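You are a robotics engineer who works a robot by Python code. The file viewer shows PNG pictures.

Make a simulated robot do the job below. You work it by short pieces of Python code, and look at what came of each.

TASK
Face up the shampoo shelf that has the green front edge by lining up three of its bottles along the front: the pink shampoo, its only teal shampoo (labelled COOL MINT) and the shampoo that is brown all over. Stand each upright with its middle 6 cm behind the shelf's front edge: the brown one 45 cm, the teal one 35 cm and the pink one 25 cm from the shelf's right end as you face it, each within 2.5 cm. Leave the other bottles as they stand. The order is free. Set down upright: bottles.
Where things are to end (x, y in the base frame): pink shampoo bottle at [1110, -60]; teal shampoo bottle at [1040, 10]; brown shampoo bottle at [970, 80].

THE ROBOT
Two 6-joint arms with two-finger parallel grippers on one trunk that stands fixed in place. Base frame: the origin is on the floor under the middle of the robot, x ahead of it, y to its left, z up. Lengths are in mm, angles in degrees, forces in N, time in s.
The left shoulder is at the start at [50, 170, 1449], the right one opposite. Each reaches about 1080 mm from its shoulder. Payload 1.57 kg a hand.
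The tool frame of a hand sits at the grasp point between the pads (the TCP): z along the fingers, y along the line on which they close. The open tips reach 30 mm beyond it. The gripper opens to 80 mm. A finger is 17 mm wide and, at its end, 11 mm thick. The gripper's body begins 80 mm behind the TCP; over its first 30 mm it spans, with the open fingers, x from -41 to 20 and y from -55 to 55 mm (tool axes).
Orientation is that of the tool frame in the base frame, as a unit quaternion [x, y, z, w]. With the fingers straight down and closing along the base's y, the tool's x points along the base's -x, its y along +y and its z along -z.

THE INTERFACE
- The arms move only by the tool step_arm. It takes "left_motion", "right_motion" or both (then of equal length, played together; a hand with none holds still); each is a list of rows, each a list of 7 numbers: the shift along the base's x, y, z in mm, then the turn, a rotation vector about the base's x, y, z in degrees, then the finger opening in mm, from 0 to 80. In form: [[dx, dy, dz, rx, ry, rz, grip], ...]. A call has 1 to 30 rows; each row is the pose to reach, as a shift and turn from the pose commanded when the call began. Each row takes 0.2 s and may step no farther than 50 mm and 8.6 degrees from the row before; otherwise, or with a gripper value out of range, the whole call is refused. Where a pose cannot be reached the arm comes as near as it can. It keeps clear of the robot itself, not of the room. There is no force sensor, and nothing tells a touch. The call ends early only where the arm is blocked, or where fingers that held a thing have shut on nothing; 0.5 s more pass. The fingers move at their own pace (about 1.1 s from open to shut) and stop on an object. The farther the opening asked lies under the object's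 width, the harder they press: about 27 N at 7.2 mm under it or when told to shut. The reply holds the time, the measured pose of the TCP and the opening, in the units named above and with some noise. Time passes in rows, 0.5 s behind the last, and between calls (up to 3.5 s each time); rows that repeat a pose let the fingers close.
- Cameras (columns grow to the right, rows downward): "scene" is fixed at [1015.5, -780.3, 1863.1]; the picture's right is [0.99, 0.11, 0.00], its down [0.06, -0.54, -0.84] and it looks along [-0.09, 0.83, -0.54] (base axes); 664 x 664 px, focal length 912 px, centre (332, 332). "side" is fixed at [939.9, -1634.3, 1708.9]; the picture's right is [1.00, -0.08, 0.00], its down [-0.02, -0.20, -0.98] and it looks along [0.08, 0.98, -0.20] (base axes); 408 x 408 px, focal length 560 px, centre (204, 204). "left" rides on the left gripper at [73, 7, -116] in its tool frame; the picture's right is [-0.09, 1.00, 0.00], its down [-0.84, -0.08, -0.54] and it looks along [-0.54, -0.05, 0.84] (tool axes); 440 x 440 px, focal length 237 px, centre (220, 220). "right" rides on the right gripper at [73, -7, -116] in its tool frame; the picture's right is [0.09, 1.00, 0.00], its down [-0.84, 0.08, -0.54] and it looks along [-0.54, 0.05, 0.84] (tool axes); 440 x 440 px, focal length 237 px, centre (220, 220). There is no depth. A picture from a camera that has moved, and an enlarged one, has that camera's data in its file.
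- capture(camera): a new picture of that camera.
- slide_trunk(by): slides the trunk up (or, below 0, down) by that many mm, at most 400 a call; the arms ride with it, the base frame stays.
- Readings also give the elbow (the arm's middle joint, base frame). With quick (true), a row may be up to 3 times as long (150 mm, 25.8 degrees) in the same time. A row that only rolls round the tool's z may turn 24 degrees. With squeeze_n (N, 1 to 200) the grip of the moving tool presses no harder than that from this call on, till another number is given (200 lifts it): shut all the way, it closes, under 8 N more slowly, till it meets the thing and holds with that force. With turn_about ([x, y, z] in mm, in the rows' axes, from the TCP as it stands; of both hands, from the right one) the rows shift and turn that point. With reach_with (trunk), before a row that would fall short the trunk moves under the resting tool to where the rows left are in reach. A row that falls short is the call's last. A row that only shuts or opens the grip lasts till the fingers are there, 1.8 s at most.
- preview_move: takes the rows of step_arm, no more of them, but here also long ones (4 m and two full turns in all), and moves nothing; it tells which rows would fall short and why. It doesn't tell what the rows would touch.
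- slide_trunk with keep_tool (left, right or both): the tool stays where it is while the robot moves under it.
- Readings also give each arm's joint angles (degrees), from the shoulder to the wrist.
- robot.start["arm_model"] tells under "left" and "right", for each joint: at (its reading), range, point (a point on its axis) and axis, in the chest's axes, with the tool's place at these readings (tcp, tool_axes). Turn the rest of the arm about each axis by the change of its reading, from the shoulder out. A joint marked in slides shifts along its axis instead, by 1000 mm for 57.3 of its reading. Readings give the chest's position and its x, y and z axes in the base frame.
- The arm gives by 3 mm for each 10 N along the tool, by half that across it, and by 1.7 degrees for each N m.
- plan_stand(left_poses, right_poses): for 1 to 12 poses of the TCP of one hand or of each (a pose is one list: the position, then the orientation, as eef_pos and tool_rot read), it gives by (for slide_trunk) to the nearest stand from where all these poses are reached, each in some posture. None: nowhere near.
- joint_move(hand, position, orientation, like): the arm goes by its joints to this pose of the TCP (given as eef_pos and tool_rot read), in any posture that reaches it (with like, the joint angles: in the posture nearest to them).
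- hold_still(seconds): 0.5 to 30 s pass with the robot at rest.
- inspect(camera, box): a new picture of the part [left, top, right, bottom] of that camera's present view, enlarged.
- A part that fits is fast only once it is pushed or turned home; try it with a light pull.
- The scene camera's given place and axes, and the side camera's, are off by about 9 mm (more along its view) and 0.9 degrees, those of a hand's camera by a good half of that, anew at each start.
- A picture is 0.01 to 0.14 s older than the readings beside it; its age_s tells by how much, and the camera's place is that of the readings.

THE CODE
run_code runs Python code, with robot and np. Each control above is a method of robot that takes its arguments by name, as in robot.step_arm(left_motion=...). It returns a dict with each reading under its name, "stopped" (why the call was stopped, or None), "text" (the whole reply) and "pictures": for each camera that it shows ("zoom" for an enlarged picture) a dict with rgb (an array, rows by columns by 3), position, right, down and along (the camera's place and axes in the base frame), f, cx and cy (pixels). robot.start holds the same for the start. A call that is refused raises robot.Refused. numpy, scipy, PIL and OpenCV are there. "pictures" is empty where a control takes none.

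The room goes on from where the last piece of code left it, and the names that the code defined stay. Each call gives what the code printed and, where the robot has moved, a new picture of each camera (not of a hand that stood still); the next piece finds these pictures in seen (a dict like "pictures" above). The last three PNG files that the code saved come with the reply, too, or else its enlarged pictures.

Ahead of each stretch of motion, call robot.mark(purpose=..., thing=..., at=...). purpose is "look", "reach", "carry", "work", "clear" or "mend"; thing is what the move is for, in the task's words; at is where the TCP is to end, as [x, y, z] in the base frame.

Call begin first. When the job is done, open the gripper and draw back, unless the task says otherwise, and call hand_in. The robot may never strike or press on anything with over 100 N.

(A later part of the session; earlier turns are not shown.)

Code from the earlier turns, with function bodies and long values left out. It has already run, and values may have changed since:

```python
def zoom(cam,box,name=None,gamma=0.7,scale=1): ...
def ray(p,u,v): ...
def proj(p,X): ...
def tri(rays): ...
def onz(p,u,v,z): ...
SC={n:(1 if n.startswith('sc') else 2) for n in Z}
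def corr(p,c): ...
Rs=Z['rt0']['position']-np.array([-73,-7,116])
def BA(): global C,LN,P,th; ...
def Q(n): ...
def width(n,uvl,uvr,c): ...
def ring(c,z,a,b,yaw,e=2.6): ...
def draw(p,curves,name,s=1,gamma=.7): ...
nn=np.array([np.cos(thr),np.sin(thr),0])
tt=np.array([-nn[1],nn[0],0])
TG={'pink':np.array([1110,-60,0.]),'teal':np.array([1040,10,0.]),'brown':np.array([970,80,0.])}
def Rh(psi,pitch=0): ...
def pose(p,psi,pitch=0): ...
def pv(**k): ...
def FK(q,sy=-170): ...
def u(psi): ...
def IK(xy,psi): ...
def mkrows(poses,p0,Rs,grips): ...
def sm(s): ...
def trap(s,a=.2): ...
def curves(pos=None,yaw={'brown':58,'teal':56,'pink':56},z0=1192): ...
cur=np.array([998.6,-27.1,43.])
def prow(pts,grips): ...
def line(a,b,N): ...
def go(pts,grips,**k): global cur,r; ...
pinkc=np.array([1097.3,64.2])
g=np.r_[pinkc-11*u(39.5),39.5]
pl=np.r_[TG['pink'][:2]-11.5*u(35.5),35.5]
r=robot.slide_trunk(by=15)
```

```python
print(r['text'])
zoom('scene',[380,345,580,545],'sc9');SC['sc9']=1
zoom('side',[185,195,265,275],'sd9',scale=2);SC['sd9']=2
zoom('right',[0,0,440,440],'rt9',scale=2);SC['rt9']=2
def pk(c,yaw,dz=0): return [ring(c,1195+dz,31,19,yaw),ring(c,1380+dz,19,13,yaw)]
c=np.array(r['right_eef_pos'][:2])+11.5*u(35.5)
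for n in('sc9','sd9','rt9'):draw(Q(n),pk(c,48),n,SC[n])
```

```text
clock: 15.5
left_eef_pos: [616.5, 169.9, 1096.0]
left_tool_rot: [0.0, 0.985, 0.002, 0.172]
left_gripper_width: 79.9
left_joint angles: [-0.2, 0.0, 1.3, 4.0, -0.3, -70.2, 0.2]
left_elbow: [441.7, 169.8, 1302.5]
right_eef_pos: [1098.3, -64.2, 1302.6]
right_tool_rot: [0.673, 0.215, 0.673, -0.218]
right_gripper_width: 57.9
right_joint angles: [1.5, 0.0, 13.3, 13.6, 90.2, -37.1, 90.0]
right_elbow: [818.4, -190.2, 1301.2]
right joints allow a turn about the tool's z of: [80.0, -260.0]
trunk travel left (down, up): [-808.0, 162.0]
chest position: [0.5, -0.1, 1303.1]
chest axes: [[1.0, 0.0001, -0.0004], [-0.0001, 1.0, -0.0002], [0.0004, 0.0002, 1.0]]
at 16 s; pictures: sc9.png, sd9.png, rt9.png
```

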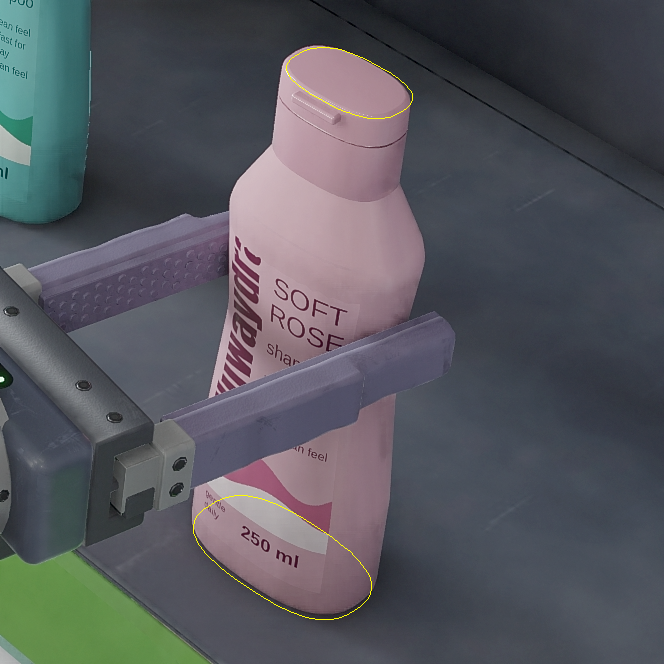

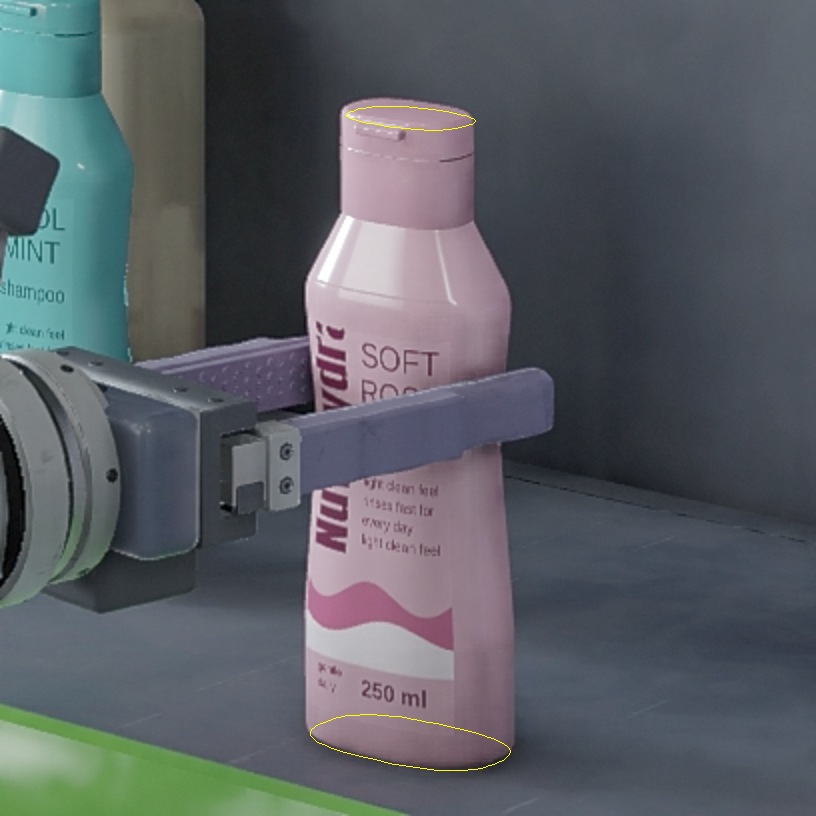

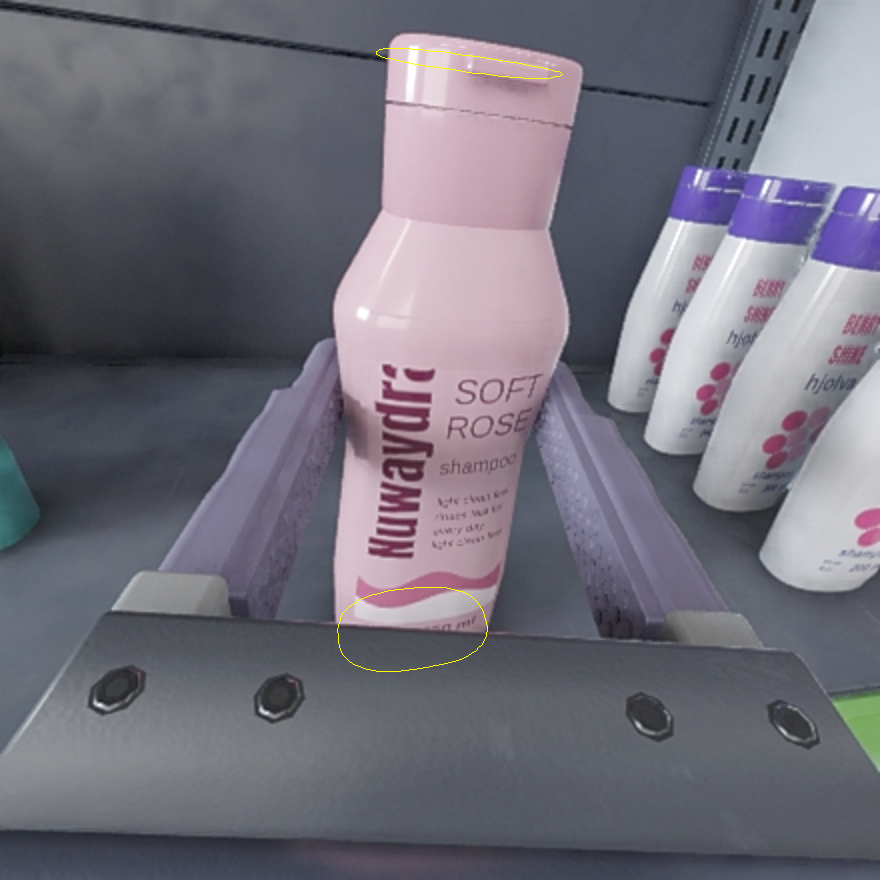

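```python
def T(obs): 
    X,e=tri([ray(Q(n),a/SC[n],b/SC[n]) for n,(a,b) in obs]);return X,np.array(e)
print('tab now',*T([('sc9',(317,108)),('sd9',(379,132)),('rt9',(508,73))]))
print('tab before',*T([('sc1',(500,236)),('sd1',(624,189)),('rt2',(454,28))]))
print('250 now',*T([('sc9',(270,550)),('sd9',(394,695))]))
print('250 before',*T([('sc1',(463,584)),('sd1',(631,687))]))
print('SOFT now',*T([('sc9',(310,303)),('sd9',(400,360)),('rt9',(499,390))]))
print('SOFT before',*T([('sc1',(494,386)),('sd1',(640,390)),('rt2',(457,290))]))
for nm,obs in {'teal bl':[('sc1',(225,420)),('lf1',(473,456))],'teal br':[('rt1',(279,722)),('sc1',(302,471)),('sd1',(407,622))],'COOL':[('sc1',(283,274)),('sd1',(365,348)),('rt2',(79,260))],'sham':[('sc1',(283,325)),('sd1',(366,418)),('rt2',(91,347))]}.items(): print(nm,*T(obs))
```

```text
tab now [1097.7  -71.5 1378.9] [0.9 0.7 1.2]
tab before [1087.5   52.9 1378.8] [0.3 0.3 0.1]
250 now [1101.1  -77.5 1215.8] [0.1 0.1]
250 before [1088.7   43.9 1215.6] [0.2 0.2]
SOFT now [1102.5  -79.1 1315.2] [0.4 0.3 0.2]
SOFT before [1091.6   44.4 1315.1] [0.  0.3 0.3]
teal bl [ 983.8  141.7 1221.8] [1. 1.]
teal br [1018.9  105.1 1222.1] [0.2 0.6 0.5]
COOL [1005.9  114.6 1315.4] [1.  0.9 0.7]
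sham [1006.4  115.  1290.8] [0.5 0.7 0.4]
at 16 s; pictures: none, as the robot has not moved
```

```python
from scipy.interpolate import BSpline
from scipy.spatial import cKDTree
# finger thickness from the start picture
for uv in [(571,363),(600,368),(634,417),(656,426),(800,617),(735,625),(285,340),(243,385),(80,565)]:
    o,d=ray(Q('rt0'),uv[0]/2,uv[1]/2);X=o+d*((Rs[0]-8)-o[0])/d[0];print(uv,X-Rs)
def spline(W,N):
    W=np.array(W,float);k=min(3,len(W)-1);kn=np.r_[[0]*k,np.linspace(0,1,len(W)-k+1),[1]*k]
    D=BSpline(kn,W,k)(np.linspace(0,1,400));s=np.r_[0,np.cumsum(np.linalg.norm(np.diff(D[:,:2],axis=0),axis=1))];s/=s[-1]
    return [np.array([np.interp(trap(x,.2),s,D[:,j]) for j in range(3)]) for x in np.arange(1,N+1)/N]
def gpts(p,g):
    a=u(p[2]);b=np.array([-a[1],a[0]]);o=[]
    for sg in(-1,1):
        for z in np.arange(-80,31,2):
            o+=[p[:2]+a*z+b*sg*g/2,p[:2]+a*z+b*sg*(g/2+(11 if z>-4 else 16))]
        o+=[p[:2]+a*30+b*sg*(g/2+5)]
    o+=[p[:2]-a*z+b*y for y in np.arange(-60,61,5) for z in(80,100,120)]
    return np.array(o)
B={'pink':[1108.3,-58.5,48,30.5,19,2.6],'teal':[1012.3,135,46,30.5,19,2.6],'brown':[937.2,179.5,58,33,17,3.5]}
def clr(pts,grips):
    if np.isscalar(grips):grips=[grips]*len(pts)
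    for p,g in zip(pts,grips):
        print(p,round(g,1),{k:round(float(cKDTree(ring(b,0,b[3],b[4],b[2],b[5])[:,:2]).query(gpts(p,g))[0].min()),1) for k,b in B.items()})
def nt(n,t,psi): return np.r_[(nn*n+tt*t)[:2],psi]
pre=np.r_[np.array(B['teal'][:2])-105*u(50),50]
path=spline([cur,np.r_[cur[:2]-55*u(35.5),35.5],np.r_[cur[:2]-92*u(35.5),36],nt(660,-730,44),np.r_[pre[:2]-40*u(50),50],pre],15)
gr=[78]*5+[69]*10
clr(path,gr);print(pv(right_motion=prow([cur]+path,[78]+gr)))
```

```text
(571, 363) [ -8.   41.1 -30. ]
(600, 368) [ -8.   50.2 -28.1]
(634, 417) [-8.  50.4  3.1]
(656, 426) [-8.  54.9  7. ]
(800, 617) [-8.  55.6 64.7]
(735, 625) [-8.  43.7 67. ]
(285, 340) [ -8.  -49.8 -27.9]
(243, 385) [ -8.  -51.9   3.6]
(80, 565) [ -8.  -55.1  63.5]
[1097.5  -68.9   35.5] 78 {'pink': 6.3, 'teal': 136.2, 'brown': 208.5}
[1088.1  -75.6   35.5] 78 {'pink': 6.3, 'teal': 138.2, 'brown': 209.9}
[1072.2  -86.7   35.6] 78 {'pink': 9.8, 'teal': 143.1, 'brown': 212.9}
[1052.6  -99.    35.8] 78 {'pink': 26.4, 'teal': 150.8, 'brown': 214.6}
[1030.7 -104.9   36.8] 78 {'pink': 46.6, 'teal': 154.9, 'brown': 211.8}
[1011.2  -93.    39. ] 69 {'pink': 47.6, 'teal': 147.6, 'brown': 198.6}
[996.3 -75.4  41.2] 69 {'pink': 46.1, 'teal': 133.1, 'brown': 177.9}
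[982.4 -56.9  43.1] 69 {'pink': 48.5, 'teal': 120.2, 'brown': 157.5}
[968.4 -38.4  44.8] 69 {'pink': 58.7, 'teal': 110.3, 'brown': 138.3}
[954.8 -19.6  46.4] 69 {'pink': 74.4, 'teal': 103.4, 'brown': 120.3}
[943.    0.3  47.9] 69 {'pink': 92.1, 'teal': 97.3, 'brown': 102.8}
[935.7  22.2  49.1] 69 {'pink': 109.0, 'teal': 87.6, 'brown': 84.2}
[937.2  41.2  49.8] 69 {'pink': 119.1, 'teal': 74.9, 'brown': 66.2}
[942.5  51.5  50. ] 69 {'pink': 119.1, 'teal': 63.2, 'brown': 54.8}
[944.8  54.6  50. ] 69 {'pink': 118.6, 'teal': 59.5, 'brown': 51.1}
every row is in reach
at 16 s; pictures: scene, side
```

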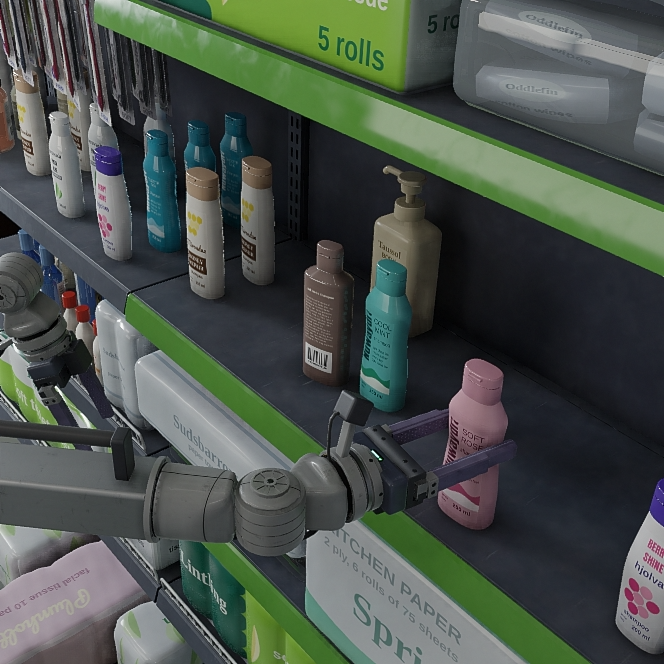

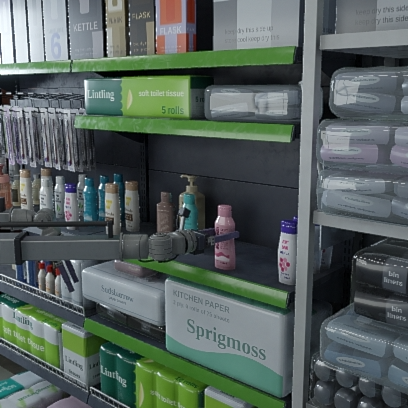

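```python
bk=np.r_[cur[:2]-70*u(35.5),35.5]
robot.mark(purpose='clear',thing='pink shampoo bottle',at=[float(bk[0]),float(bk[1]),1303])
go([cur]+line(cur,bk,5),78,squeeze_n=200)
gt=np.r_[np.array(B['teal'][:2])-12*u(50),50]
path=spline([cur,nt(672,-740,43),np.r_[pre[:2]-38*u(50),50],pre],11)
robot.mark(purpose='reach',thing='teal shampoo bottle',at=[float(gt[0]),float(gt[1]),1303])
go(path,70)
zoom('right',[0,0,440,440],'rt10',scale=2);SC['rt10']=2
def bc(k):
    b=B[k]
    if k=='brown': return [ring(b,1194,32.5,17,b[2],3.5),ring(b,1303,33,17,b[2],3.5),ring(b,1335,33,17,b[2],3.5),ring(b,1379,16.5,12,b[2],3)]
    return [ring(b,1195,31,19,b[2]),ring(b,1303,30,18,b[2]),ring(b,1380,19,13,b[2])]
draw(Q('rt10'),bc('teal')+bc('brown'),'rt10',2)
```

```text
None [1041.2, -105.9, 1301.7] [0.673, 0.215, 0.674, -0.218] 78.7 [4.5, 0.0, 11.7, 12.0, 90.3, -40.0, 89.9] cmd [1043.6 -107.3   35.5]
None [942.8, 57.3, 1302.5] [0.64, 0.297, 0.642, -0.3] 70.8 [-4.5, 0.0, 10.0, 10.2, 90.4, -45.4, 89.9] cmd [944.8  54.6  50. ]
at 20 s; pictures: scene, right, side, rt10.png
```

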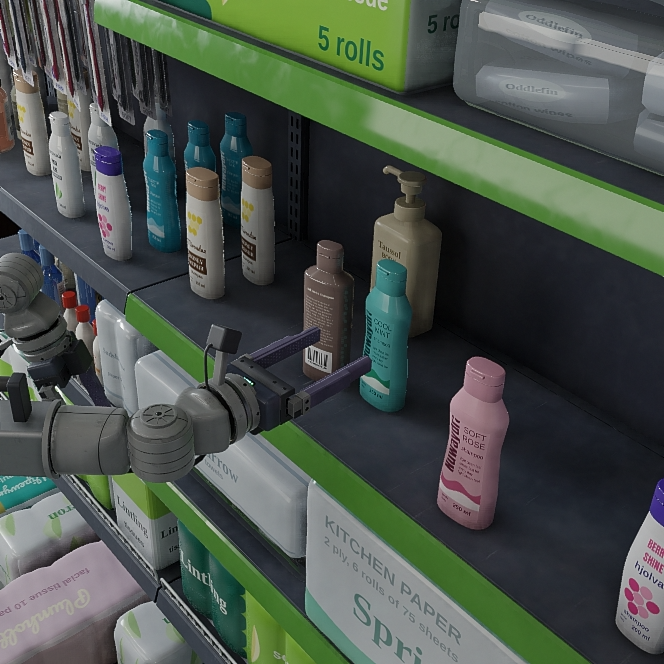

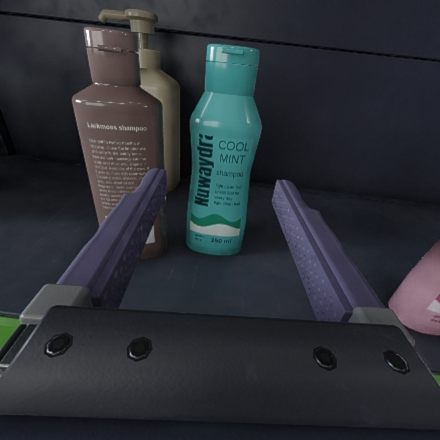

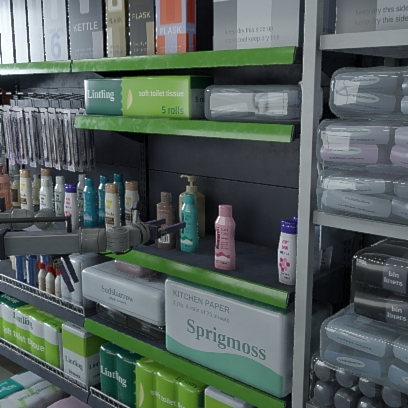

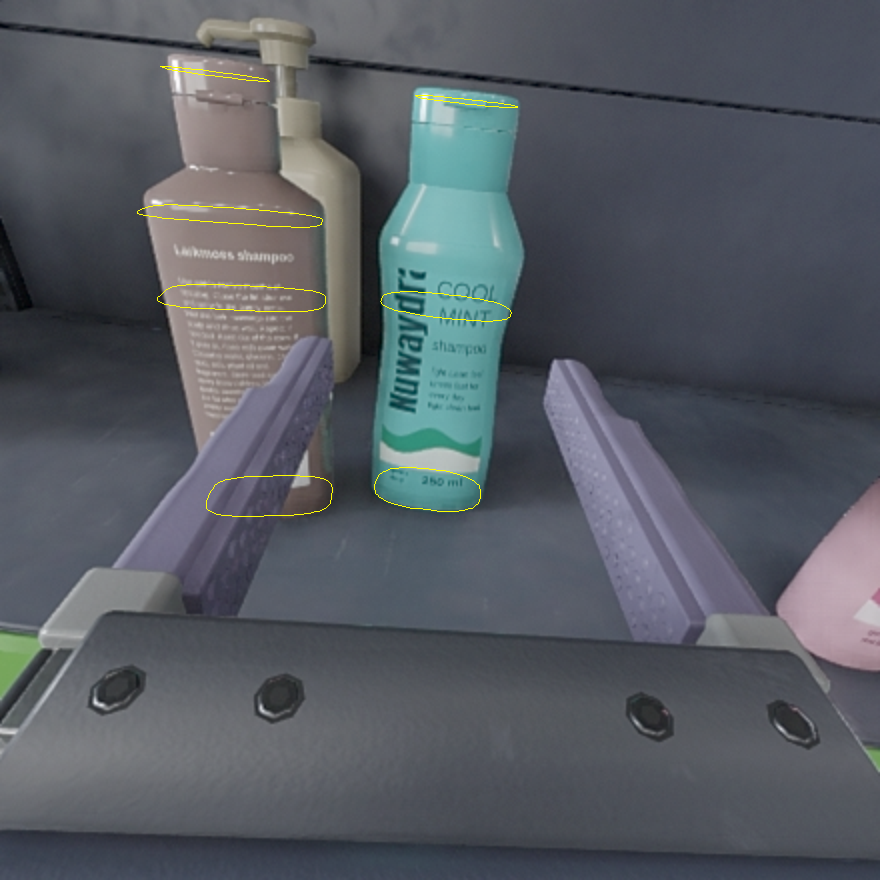

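```python
cur=np.array([942.7,57.0,50.])
B['brown'][:2]=[938.3,178.2]
right=np.array([u(50)[1],-u(50)[0]])
gt=np.r_[np.array(B['teal'][:2])-13*u(50)+1.2*right,50]
pts=line(cur,gt,7);clr(pts,70.8)
go(pts+[gt,gt],[70]*7+[0,0])
```

```text
[945.7  60.3  50. ] 70.8 {'pink': 120.0, 'teal': 54.1, 'brown': 44.4}
[954.8  70.1  50. ] 70.8 {'pink': 118.4, 'teal': 41.6, 'brown': 32.0}
[967.4  83.8  50. ] 70.8 {'pink': 117.5, 'teal': 24.9, 'brown': 15.7}
[980.1  97.5  50. ] 70.8 {'pink': 114.7, 'teal': 10.5, 'brown': 4.6}
[992.8 111.2  50. ] 70.8 {'pink': 109.2, 'teal': 4.5, 'brown': 5.2}
[1001.8  121.    50. ] 70.8 {'pink': 106.8, 'teal': 4.0, 'brown': 2.0}
[1004.9  124.3   50. ] 70.8 {'pink': 106.3, 'teal': 3.7, 'brown': 1.1}
None [1006.2, 123.7, 1302.8] [0.641, 0.296, 0.641, -0.302] 58.3 [-8.7, 0.0, 12.0, 12.2, 90.3, -41.3, 90.2] cmd [1004.9  124.3   50. ]
at 24 s; pictures: scene, right, side
```

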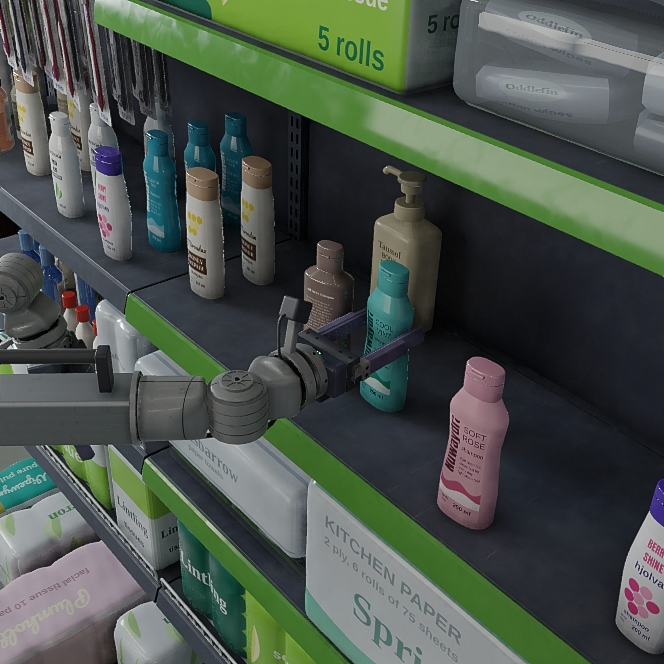

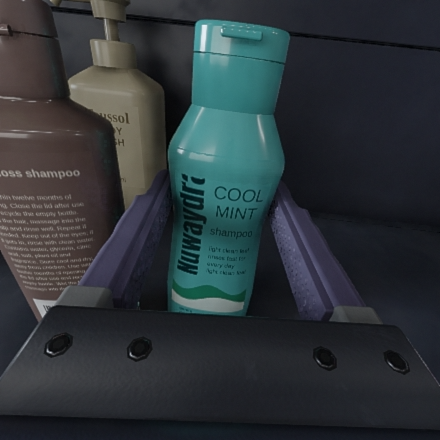

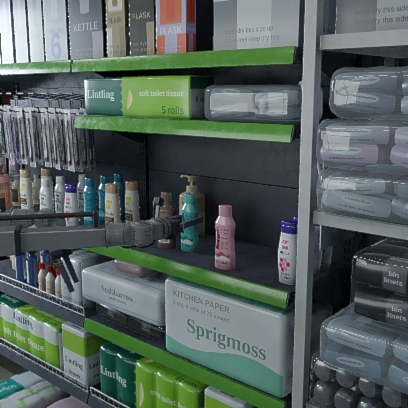

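```python
pl=np.r_[TG['teal'][:2]-12.5*u(47),47]
robot.mark(purpose='carry',thing='teal shampoo bottle',at=[float(pl[0]),float(pl[1]),1303])
r=robot.slide_trunk(by=15);print(r['right_eef_pos'],r['right_gripper_width'],r['chest position'])
```

```text
[1007.2, 122.5, 1318.1] 58.3 [0.4, -0.7, 1316.8]
at 25 s; pictures: scene, right, left, side
```

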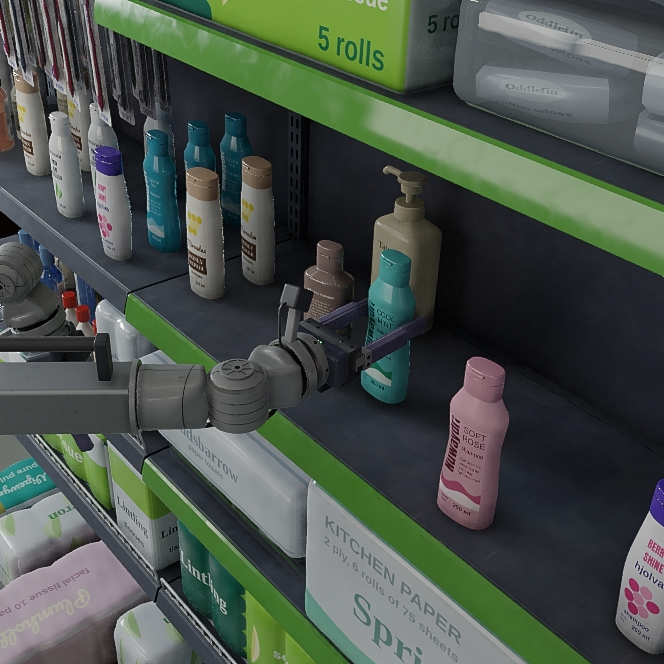

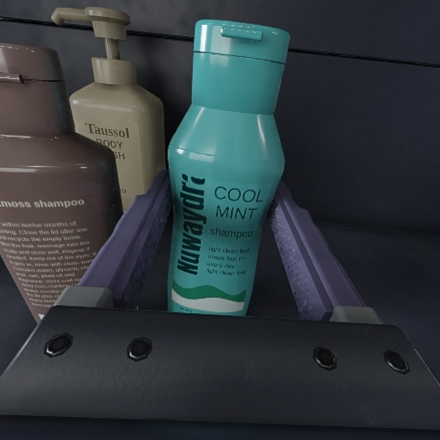

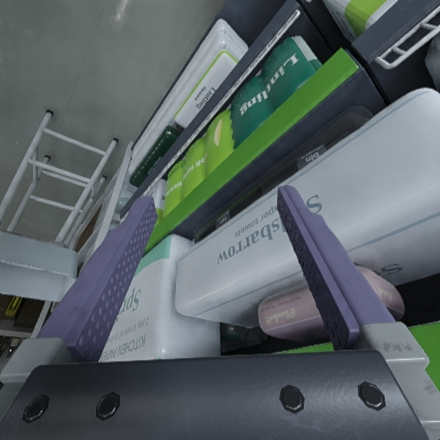

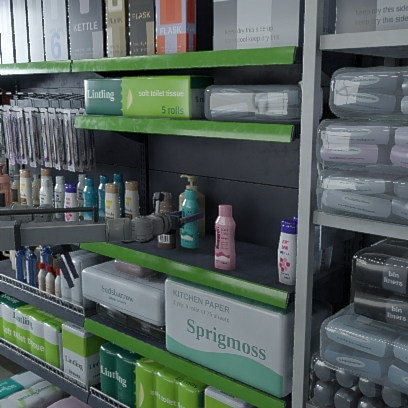

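```python
cur=np.array([1006.8,122.9,50.])
pts=line(cur,pl,8);clr(pts[-2:],[58,74])
go(pts,0)
r=robot.slide_trunk(by=-15);print(r['right_eef_pos'],r['right_tool_rot'],r['right_gripper_width'],r['chest position'])
zoom('scene',[330,300,530,500],'sc11');SC['sc11']=1
zoom('side',[165,190,245,270],'sd11',scale=2);SC['sd11']=2
B['teal'][:3]=[1040,10,45];B['pink'][:3]=[1110,-60,48]
for n in('sc11','sd11'):draw(Q(n),bc('teal')+bc('pink'),n,SC[n])
```

```text
[1030.6    5.4   47.1] 58 {'pink': 25.8, 'teal': 53.3, 'brown': 116.3}
[1031.5    0.9   47. ] 74 {'pink': 15.2, 'teal': 52.6, 'brown': 113.0}
None [1031.8, 0.4, 1318.1] [0.647, 0.281, 0.65, -0.284] 58.3 [-0.7, 0.0, 12.2, 12.4, 90.5, -46.4, 89.7] cmd [1031.5    0.9   47. ]
[1030.7, 1.1, 1302.7] [0.648, 0.281, 0.649, -0.283] 58.3 [2.0, -1.0, 1302.5]
at 28 s; pictures: scene, right, left, side, sc11.png, sd11.png
```

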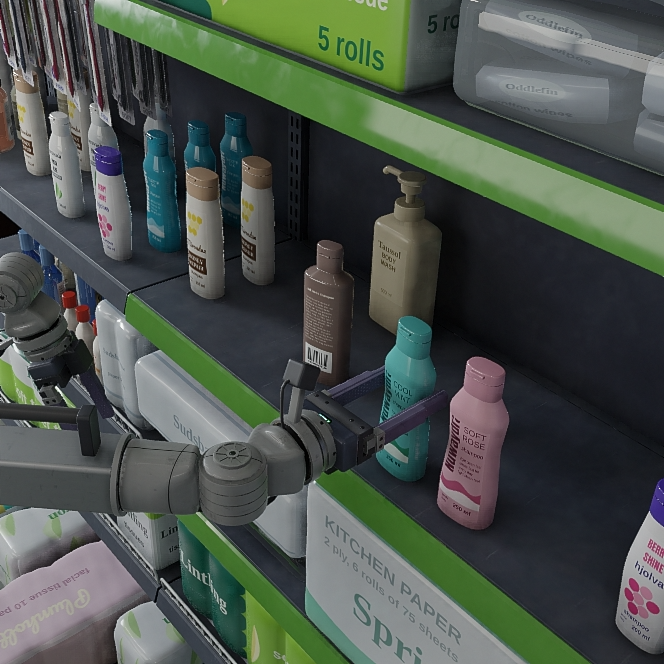

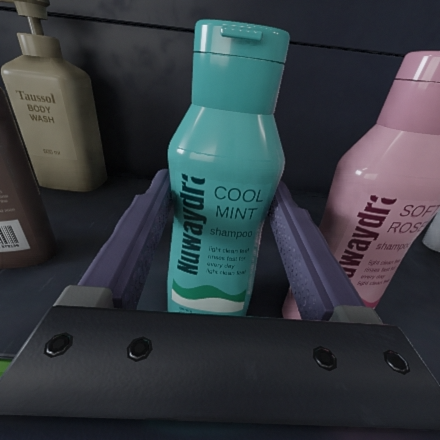

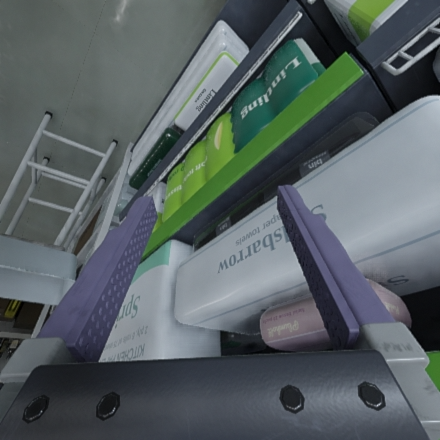

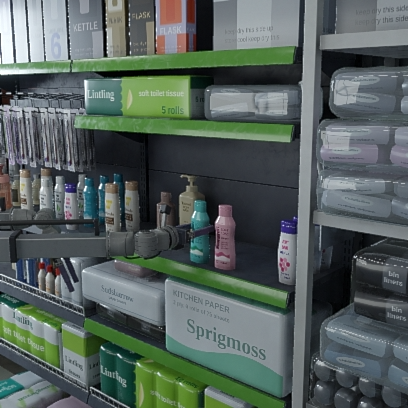

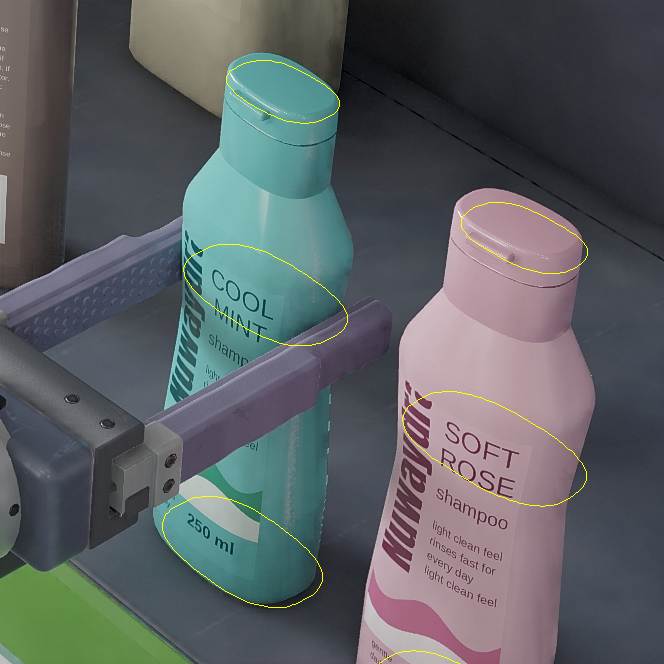

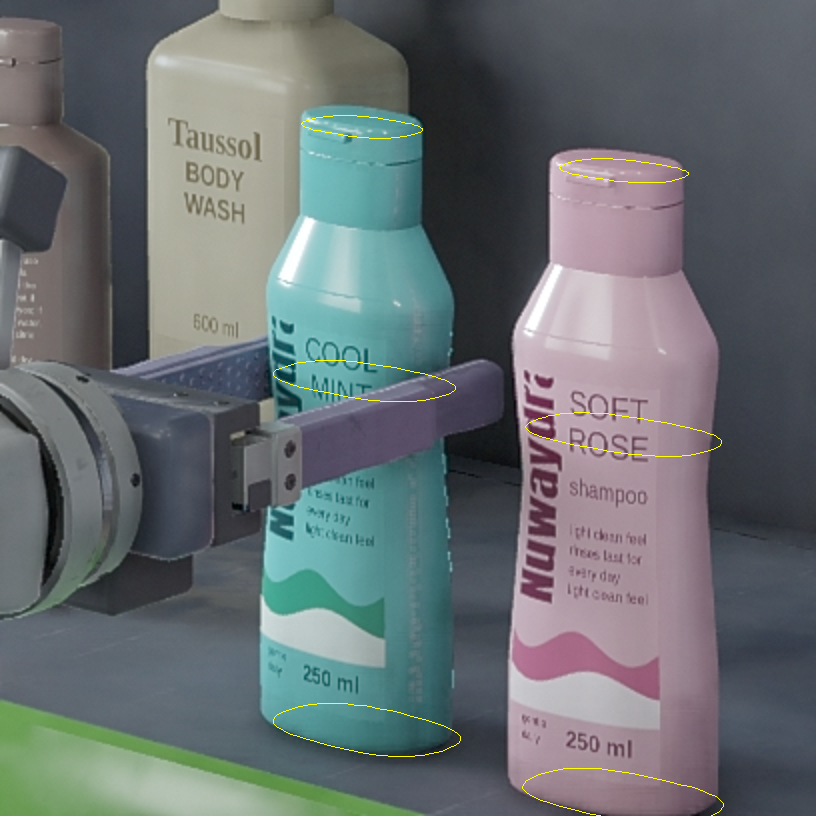

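```python
cur=np.array([1031.2,0.8,47.])
bk=np.r_[cur[:2]-68*u(47),47]
robot.mark(purpose='clear',thing='teal shampoo bottle',at=[float(bk[0]),float(bk[1]),1303])
go([cur]+line(cur,bk,5),74)
gb=np.r_[np.array(B['brown'][:2])-10*u(57),57]
pre=np.r_[np.array(B['brown'][:2])-90*u(57),57]
path=spline([cur,nt(664,-630,52),np.r_[pre[:2]-38*u(57),57],pre],11)
clr(path,80)
robot.mark(purpose='reach',thing='brown shampoo bottle',at=[float(gb[0]),float(gb[1]),1303])
go(path,80)
zoom('right',[0,0,440,440],'rt12',scale=2);SC['rt12']=2
draw(Q('rt12'),bc('teal')+bc('brown'),'rt12',2)
```

```text
None [985.4, -48.1, 1303.4] [0.649, 0.281, 0.648, -0.283] 74.4 [2.8, 0.0, 10.9, 11.1, 90.0, -49.9, 90.1] cmd [984.8 -48.9  47. ]
[981.4 -45.5  47.3] 80 {'pink': 43.5, 'teal': 36.8, 'brown': 141.1}
[971.  -35.2  48. ] 80 {'pink': 53.4, 'teal': 31.6, 'brown': 130.8}
[956.  -20.1  49.2] 80 {'pink': 70.4, 'teal': 28.4, 'brown': 117.3}
[941.1  -4.6  50.4] 80 {'pink': 89.4, 'teal': 27.0, 'brown': 105.8}
[926.7  11.3  51.6] 80 {'pink': 109.4, 'teal': 30.6, 'brown': 96.8}
[912.9  27.7  52.9] 80 {'pink': 129.7, 'teal': 41.1, 'brown': 89.7}
[900.2  45.   54.2] 80 {'pink': 150.2, 'teal': 56.4, 'brown': 82.9}
[889.7  63.7  55.5] 80 {'pink': 167.0, 'teal': 73.5, 'brown': 74.5}
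[884.4  84.2  56.6] 80 {'pink': 181.4, 'teal': 88.3, 'brown': 63.0}
[887.   98.4  57. ] 80 {'pink': 186.8, 'teal': 91.0, 'brown': 51.7}
[889.3 102.7  57. ] 80 {'pink': 187.2, 'teal': 90.8, 'brown': 47.3}
None [888.6, 103.7, 1302.2] [0.622, 0.337, 0.621, -0.339] 79.9 [-7.0, 0.0, 9.2, 9.4, 90.0, -50.1, 90.2] cmd [889.3 102.7  57. ]
at 33 s; pictures: scene, right, side, rt12.png
```

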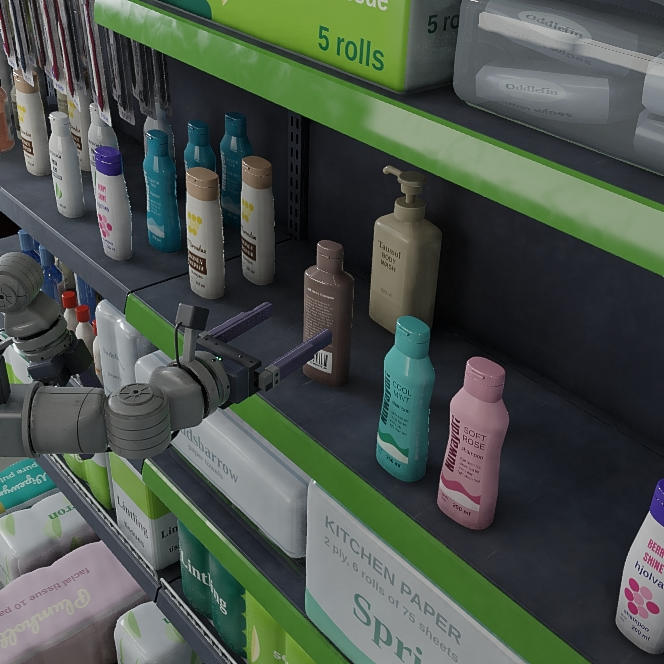

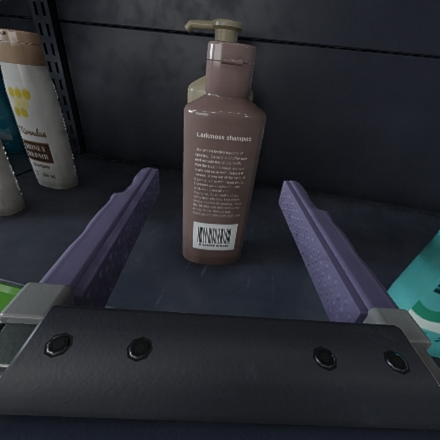

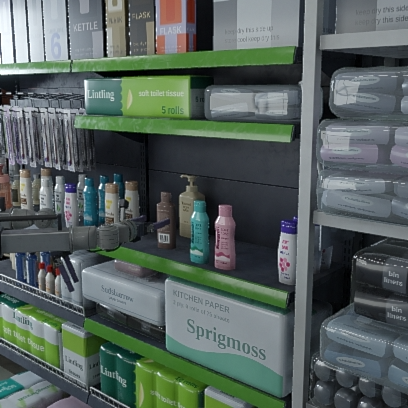

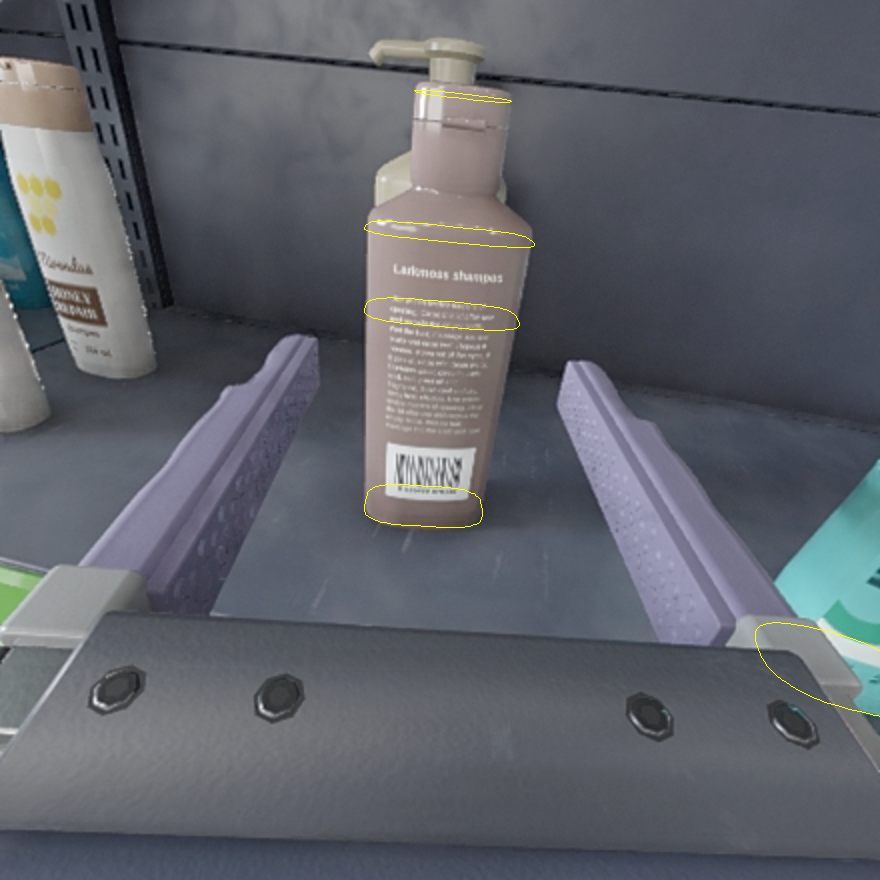

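```python
go(line(cur,gb,6)+[gb,gb],[80]*6+[0,0])
pl=np.r_[TG['brown'][:2]-10*u(45),45]
robot.mark(purpose='carry',thing='brown shampoo bottle',at=[float(pl[0]),float(pl[1]),1303])
assert 58<r['right_gripper_width']<70
r=robot.slide_trunk(by=15);print(r['right_eef_pos'],r['right_gripper_width'],r['chest position'])
```

```text
None [932.6, 170.2, 1302.6] [0.621, 0.338, 0.621, -0.338] 63.6 [-11.5, 0.0, 10.7, 10.9, 90.0, -45.6, 89.9] cmd [932.9 169.8  57. ]
[933.3, 169.3, 1317.0] 63.6 [2.3, 0.6, 1317.8]
at 37 s; pictures: scene, right, left, side
```

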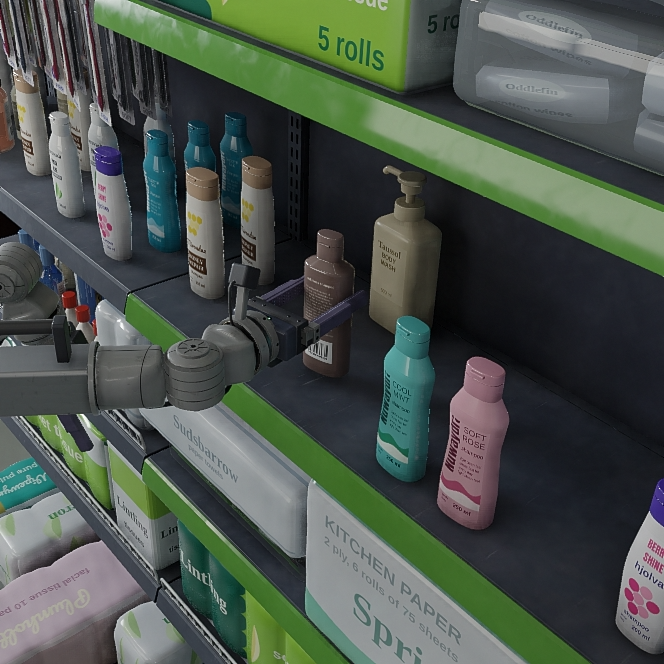

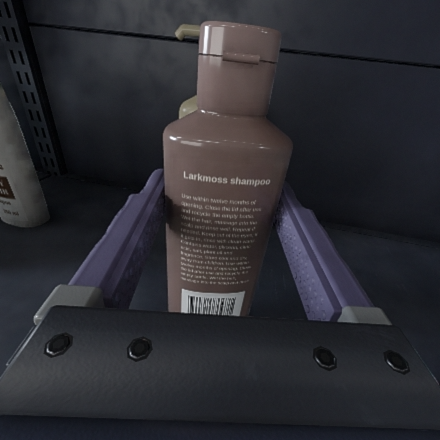

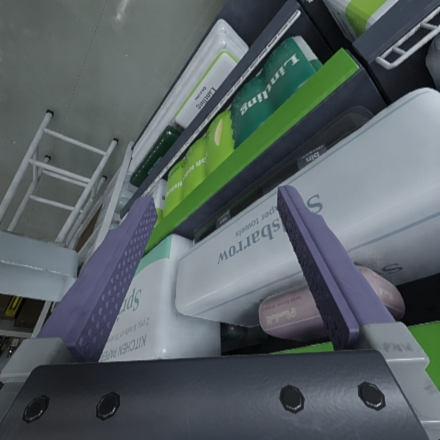

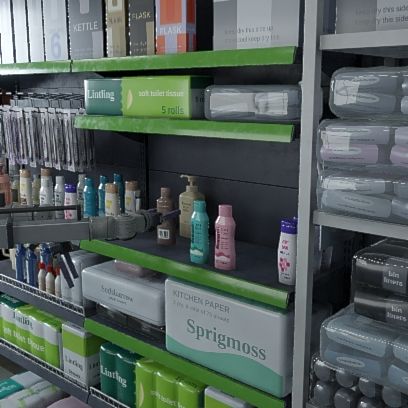

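```python
pts=line(cur,pl,7);clr(pts[-2:],[64,80])
go(pts,0)
r=robot.slide_trunk(by=-15);print(r['right_eef_pos'],r['right_tool_rot'],r['right_gripper_width'],r['chest position'])
zoom('scene',[270,260,470,460],'sc13');SC['sc13']=1
zoom('side',[140,190,220,270],'sd13',scale=2);SC['sd13']=2
B['brown'][:3]=[970,80,45]
for n in('sc13','sd13'):draw(Q(n),bc('teal')+bc('brown'),n,SC[n])
```

```text
[961.5  77.6  45.6] 64 {'pink': 124.2, 'teal': 26.0, 'brown': 23.0}
[962.9  72.9  45. ] 80 {'pink': 112.2, 'teal': 15.0, 'brown': 22.5}
None [961.9, 71.6, 1317.9] [0.653, 0.27, 0.653, -0.271] 63.6 [-6.5, 0.0, 10.3, 10.5, 90.2, -38.5, 90.0] cmd [962.9  72.9  45. ]
[963.7, 72.9, 1302.8] [0.653, 0.27, 0.653, -0.271] 63.6 [0.9, 0.4, 1303.5]
at 40 s; pictures: scene, right, left, side, sc13.png, sd13.png
```

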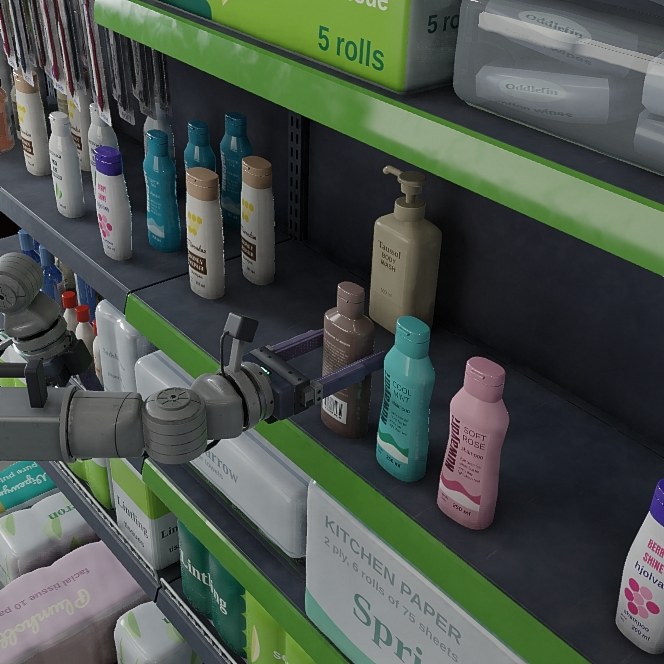

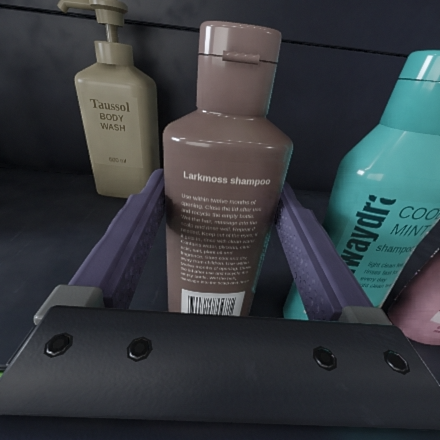

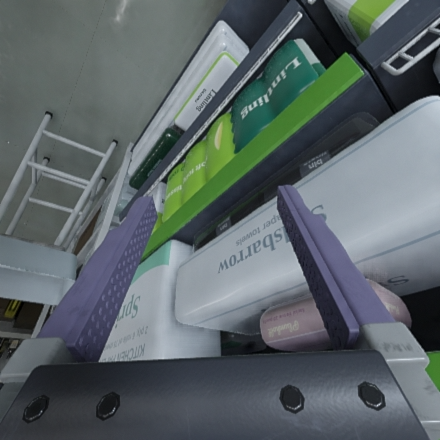

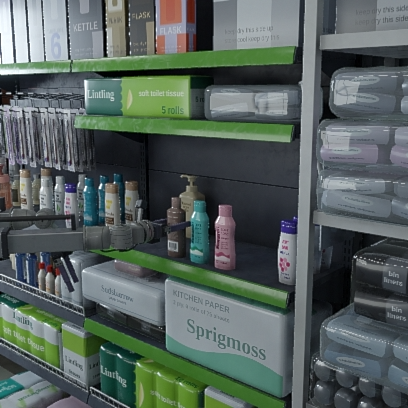

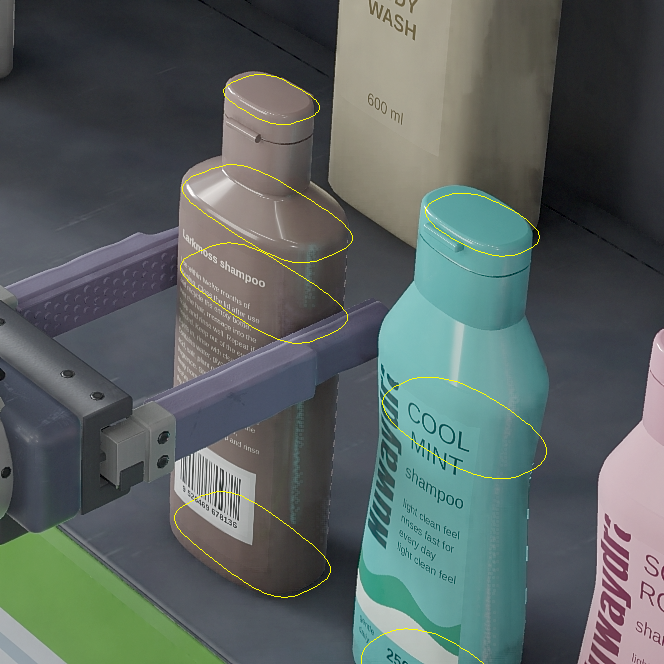

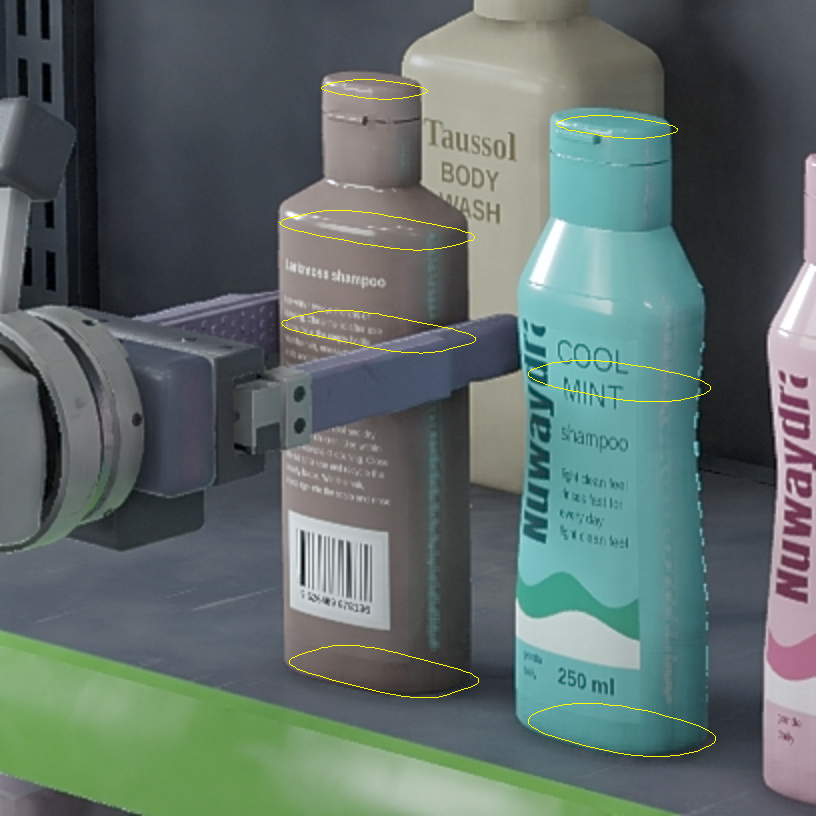

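```python
bk=np.r_[cur[:2]-150*u(45),45]
robot.mark(purpose='clear',thing='brown shampoo bottle',at=[float(bk[0]),float(bk[1]),1303])
go([cur]+line(cur,bk,8),80)
zoom('scene',[280,270,550,540],'sc14');SC['sc14']=1
zoom('side',[158,190,243,275],'sd14',scale=2);SC['sd14']=2
```

```text
None [858.1, -35.7, 1302.2] [0.654, 0.27, 0.653, -0.271] 79.7 [1.8, 0.0, 7.1, 7.3, 90.0, -46.9, 90.1] cmd [856.9 -33.1  45. ]
at 43 s; pictures: scene, right, side, sc14.png, sd14.png
```

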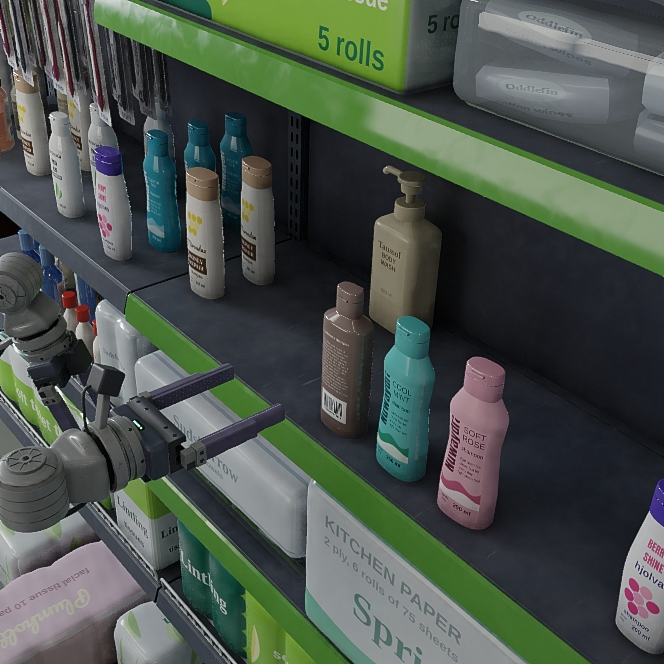

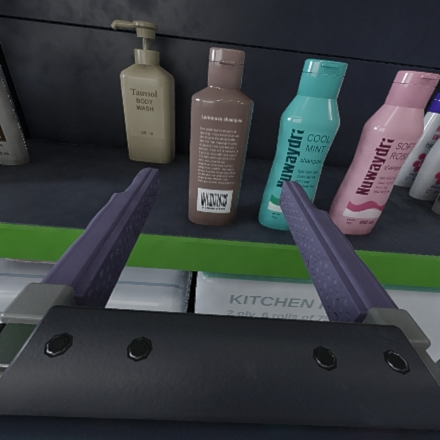

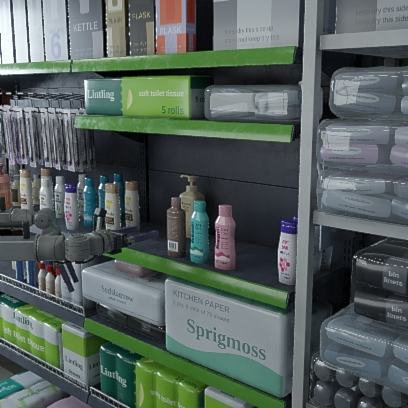

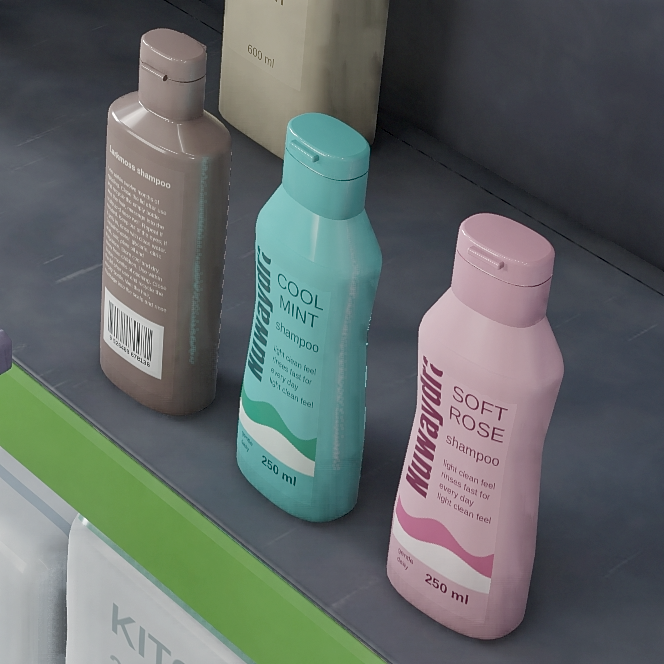

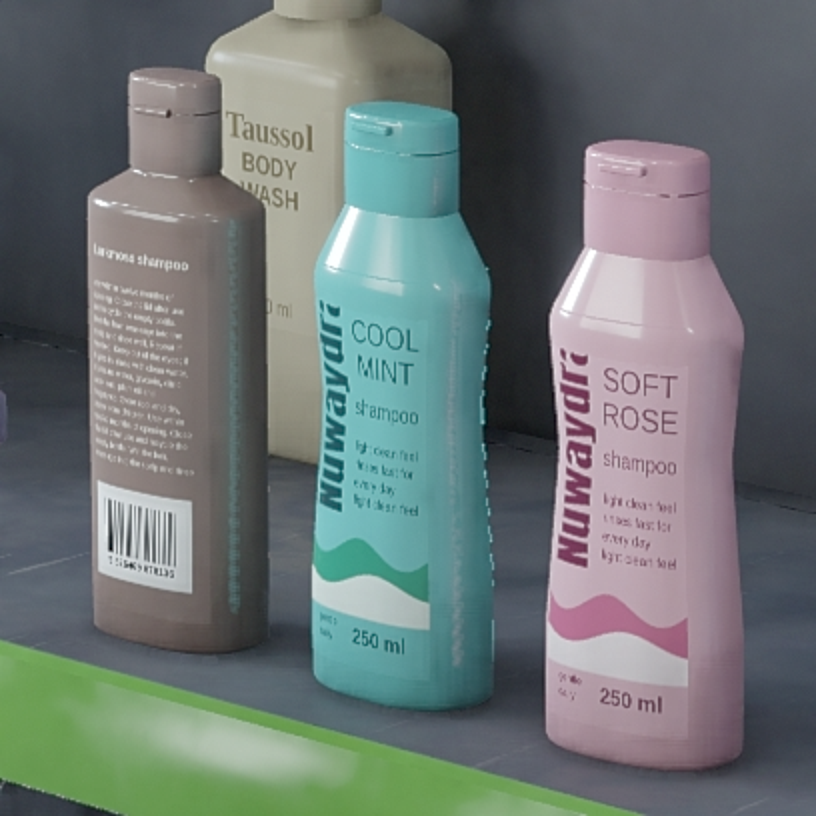

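```python
E=onz(Q('sd6'),455/2,638/2,LN[0,1]);thr=np.radians(th);nn=np.array([np.cos(thr),np.sin(thr),0]);tt=np.array([-nn[1],nn[0],0])
for k,a,b in[('brown',(174,43),(175,77)),('teal',(329,134),(402,111)),('pink',(508,237),(648,150))]:
    X,e=T([('sc14',a),('sd14',b)]);print(k,X,e,'off',X[:2]-TG[k][:2],'behind edge',round(X@nn-LN[:2,0].mean()),'from right end',round((X-E)@tt))
```

```text
brown [ 968.6   81.5 1381.1] [0.1 0.1] off [-1.4  1.5] behind edge 58 from right end 451
teal [1038.2   11.9 1382.3] [0.1 0.1] off [-1.8  1.9] behind edge 58 from right end 353
pink [1108.7  -54.8 1382.3] [0.2 0.2] off [-1.3  5.2] behind edge 61 from right end 256
at 43 s; pictures: none, as the robot has not moved
```

Request:
hand_in()

```text
Handed in.
```

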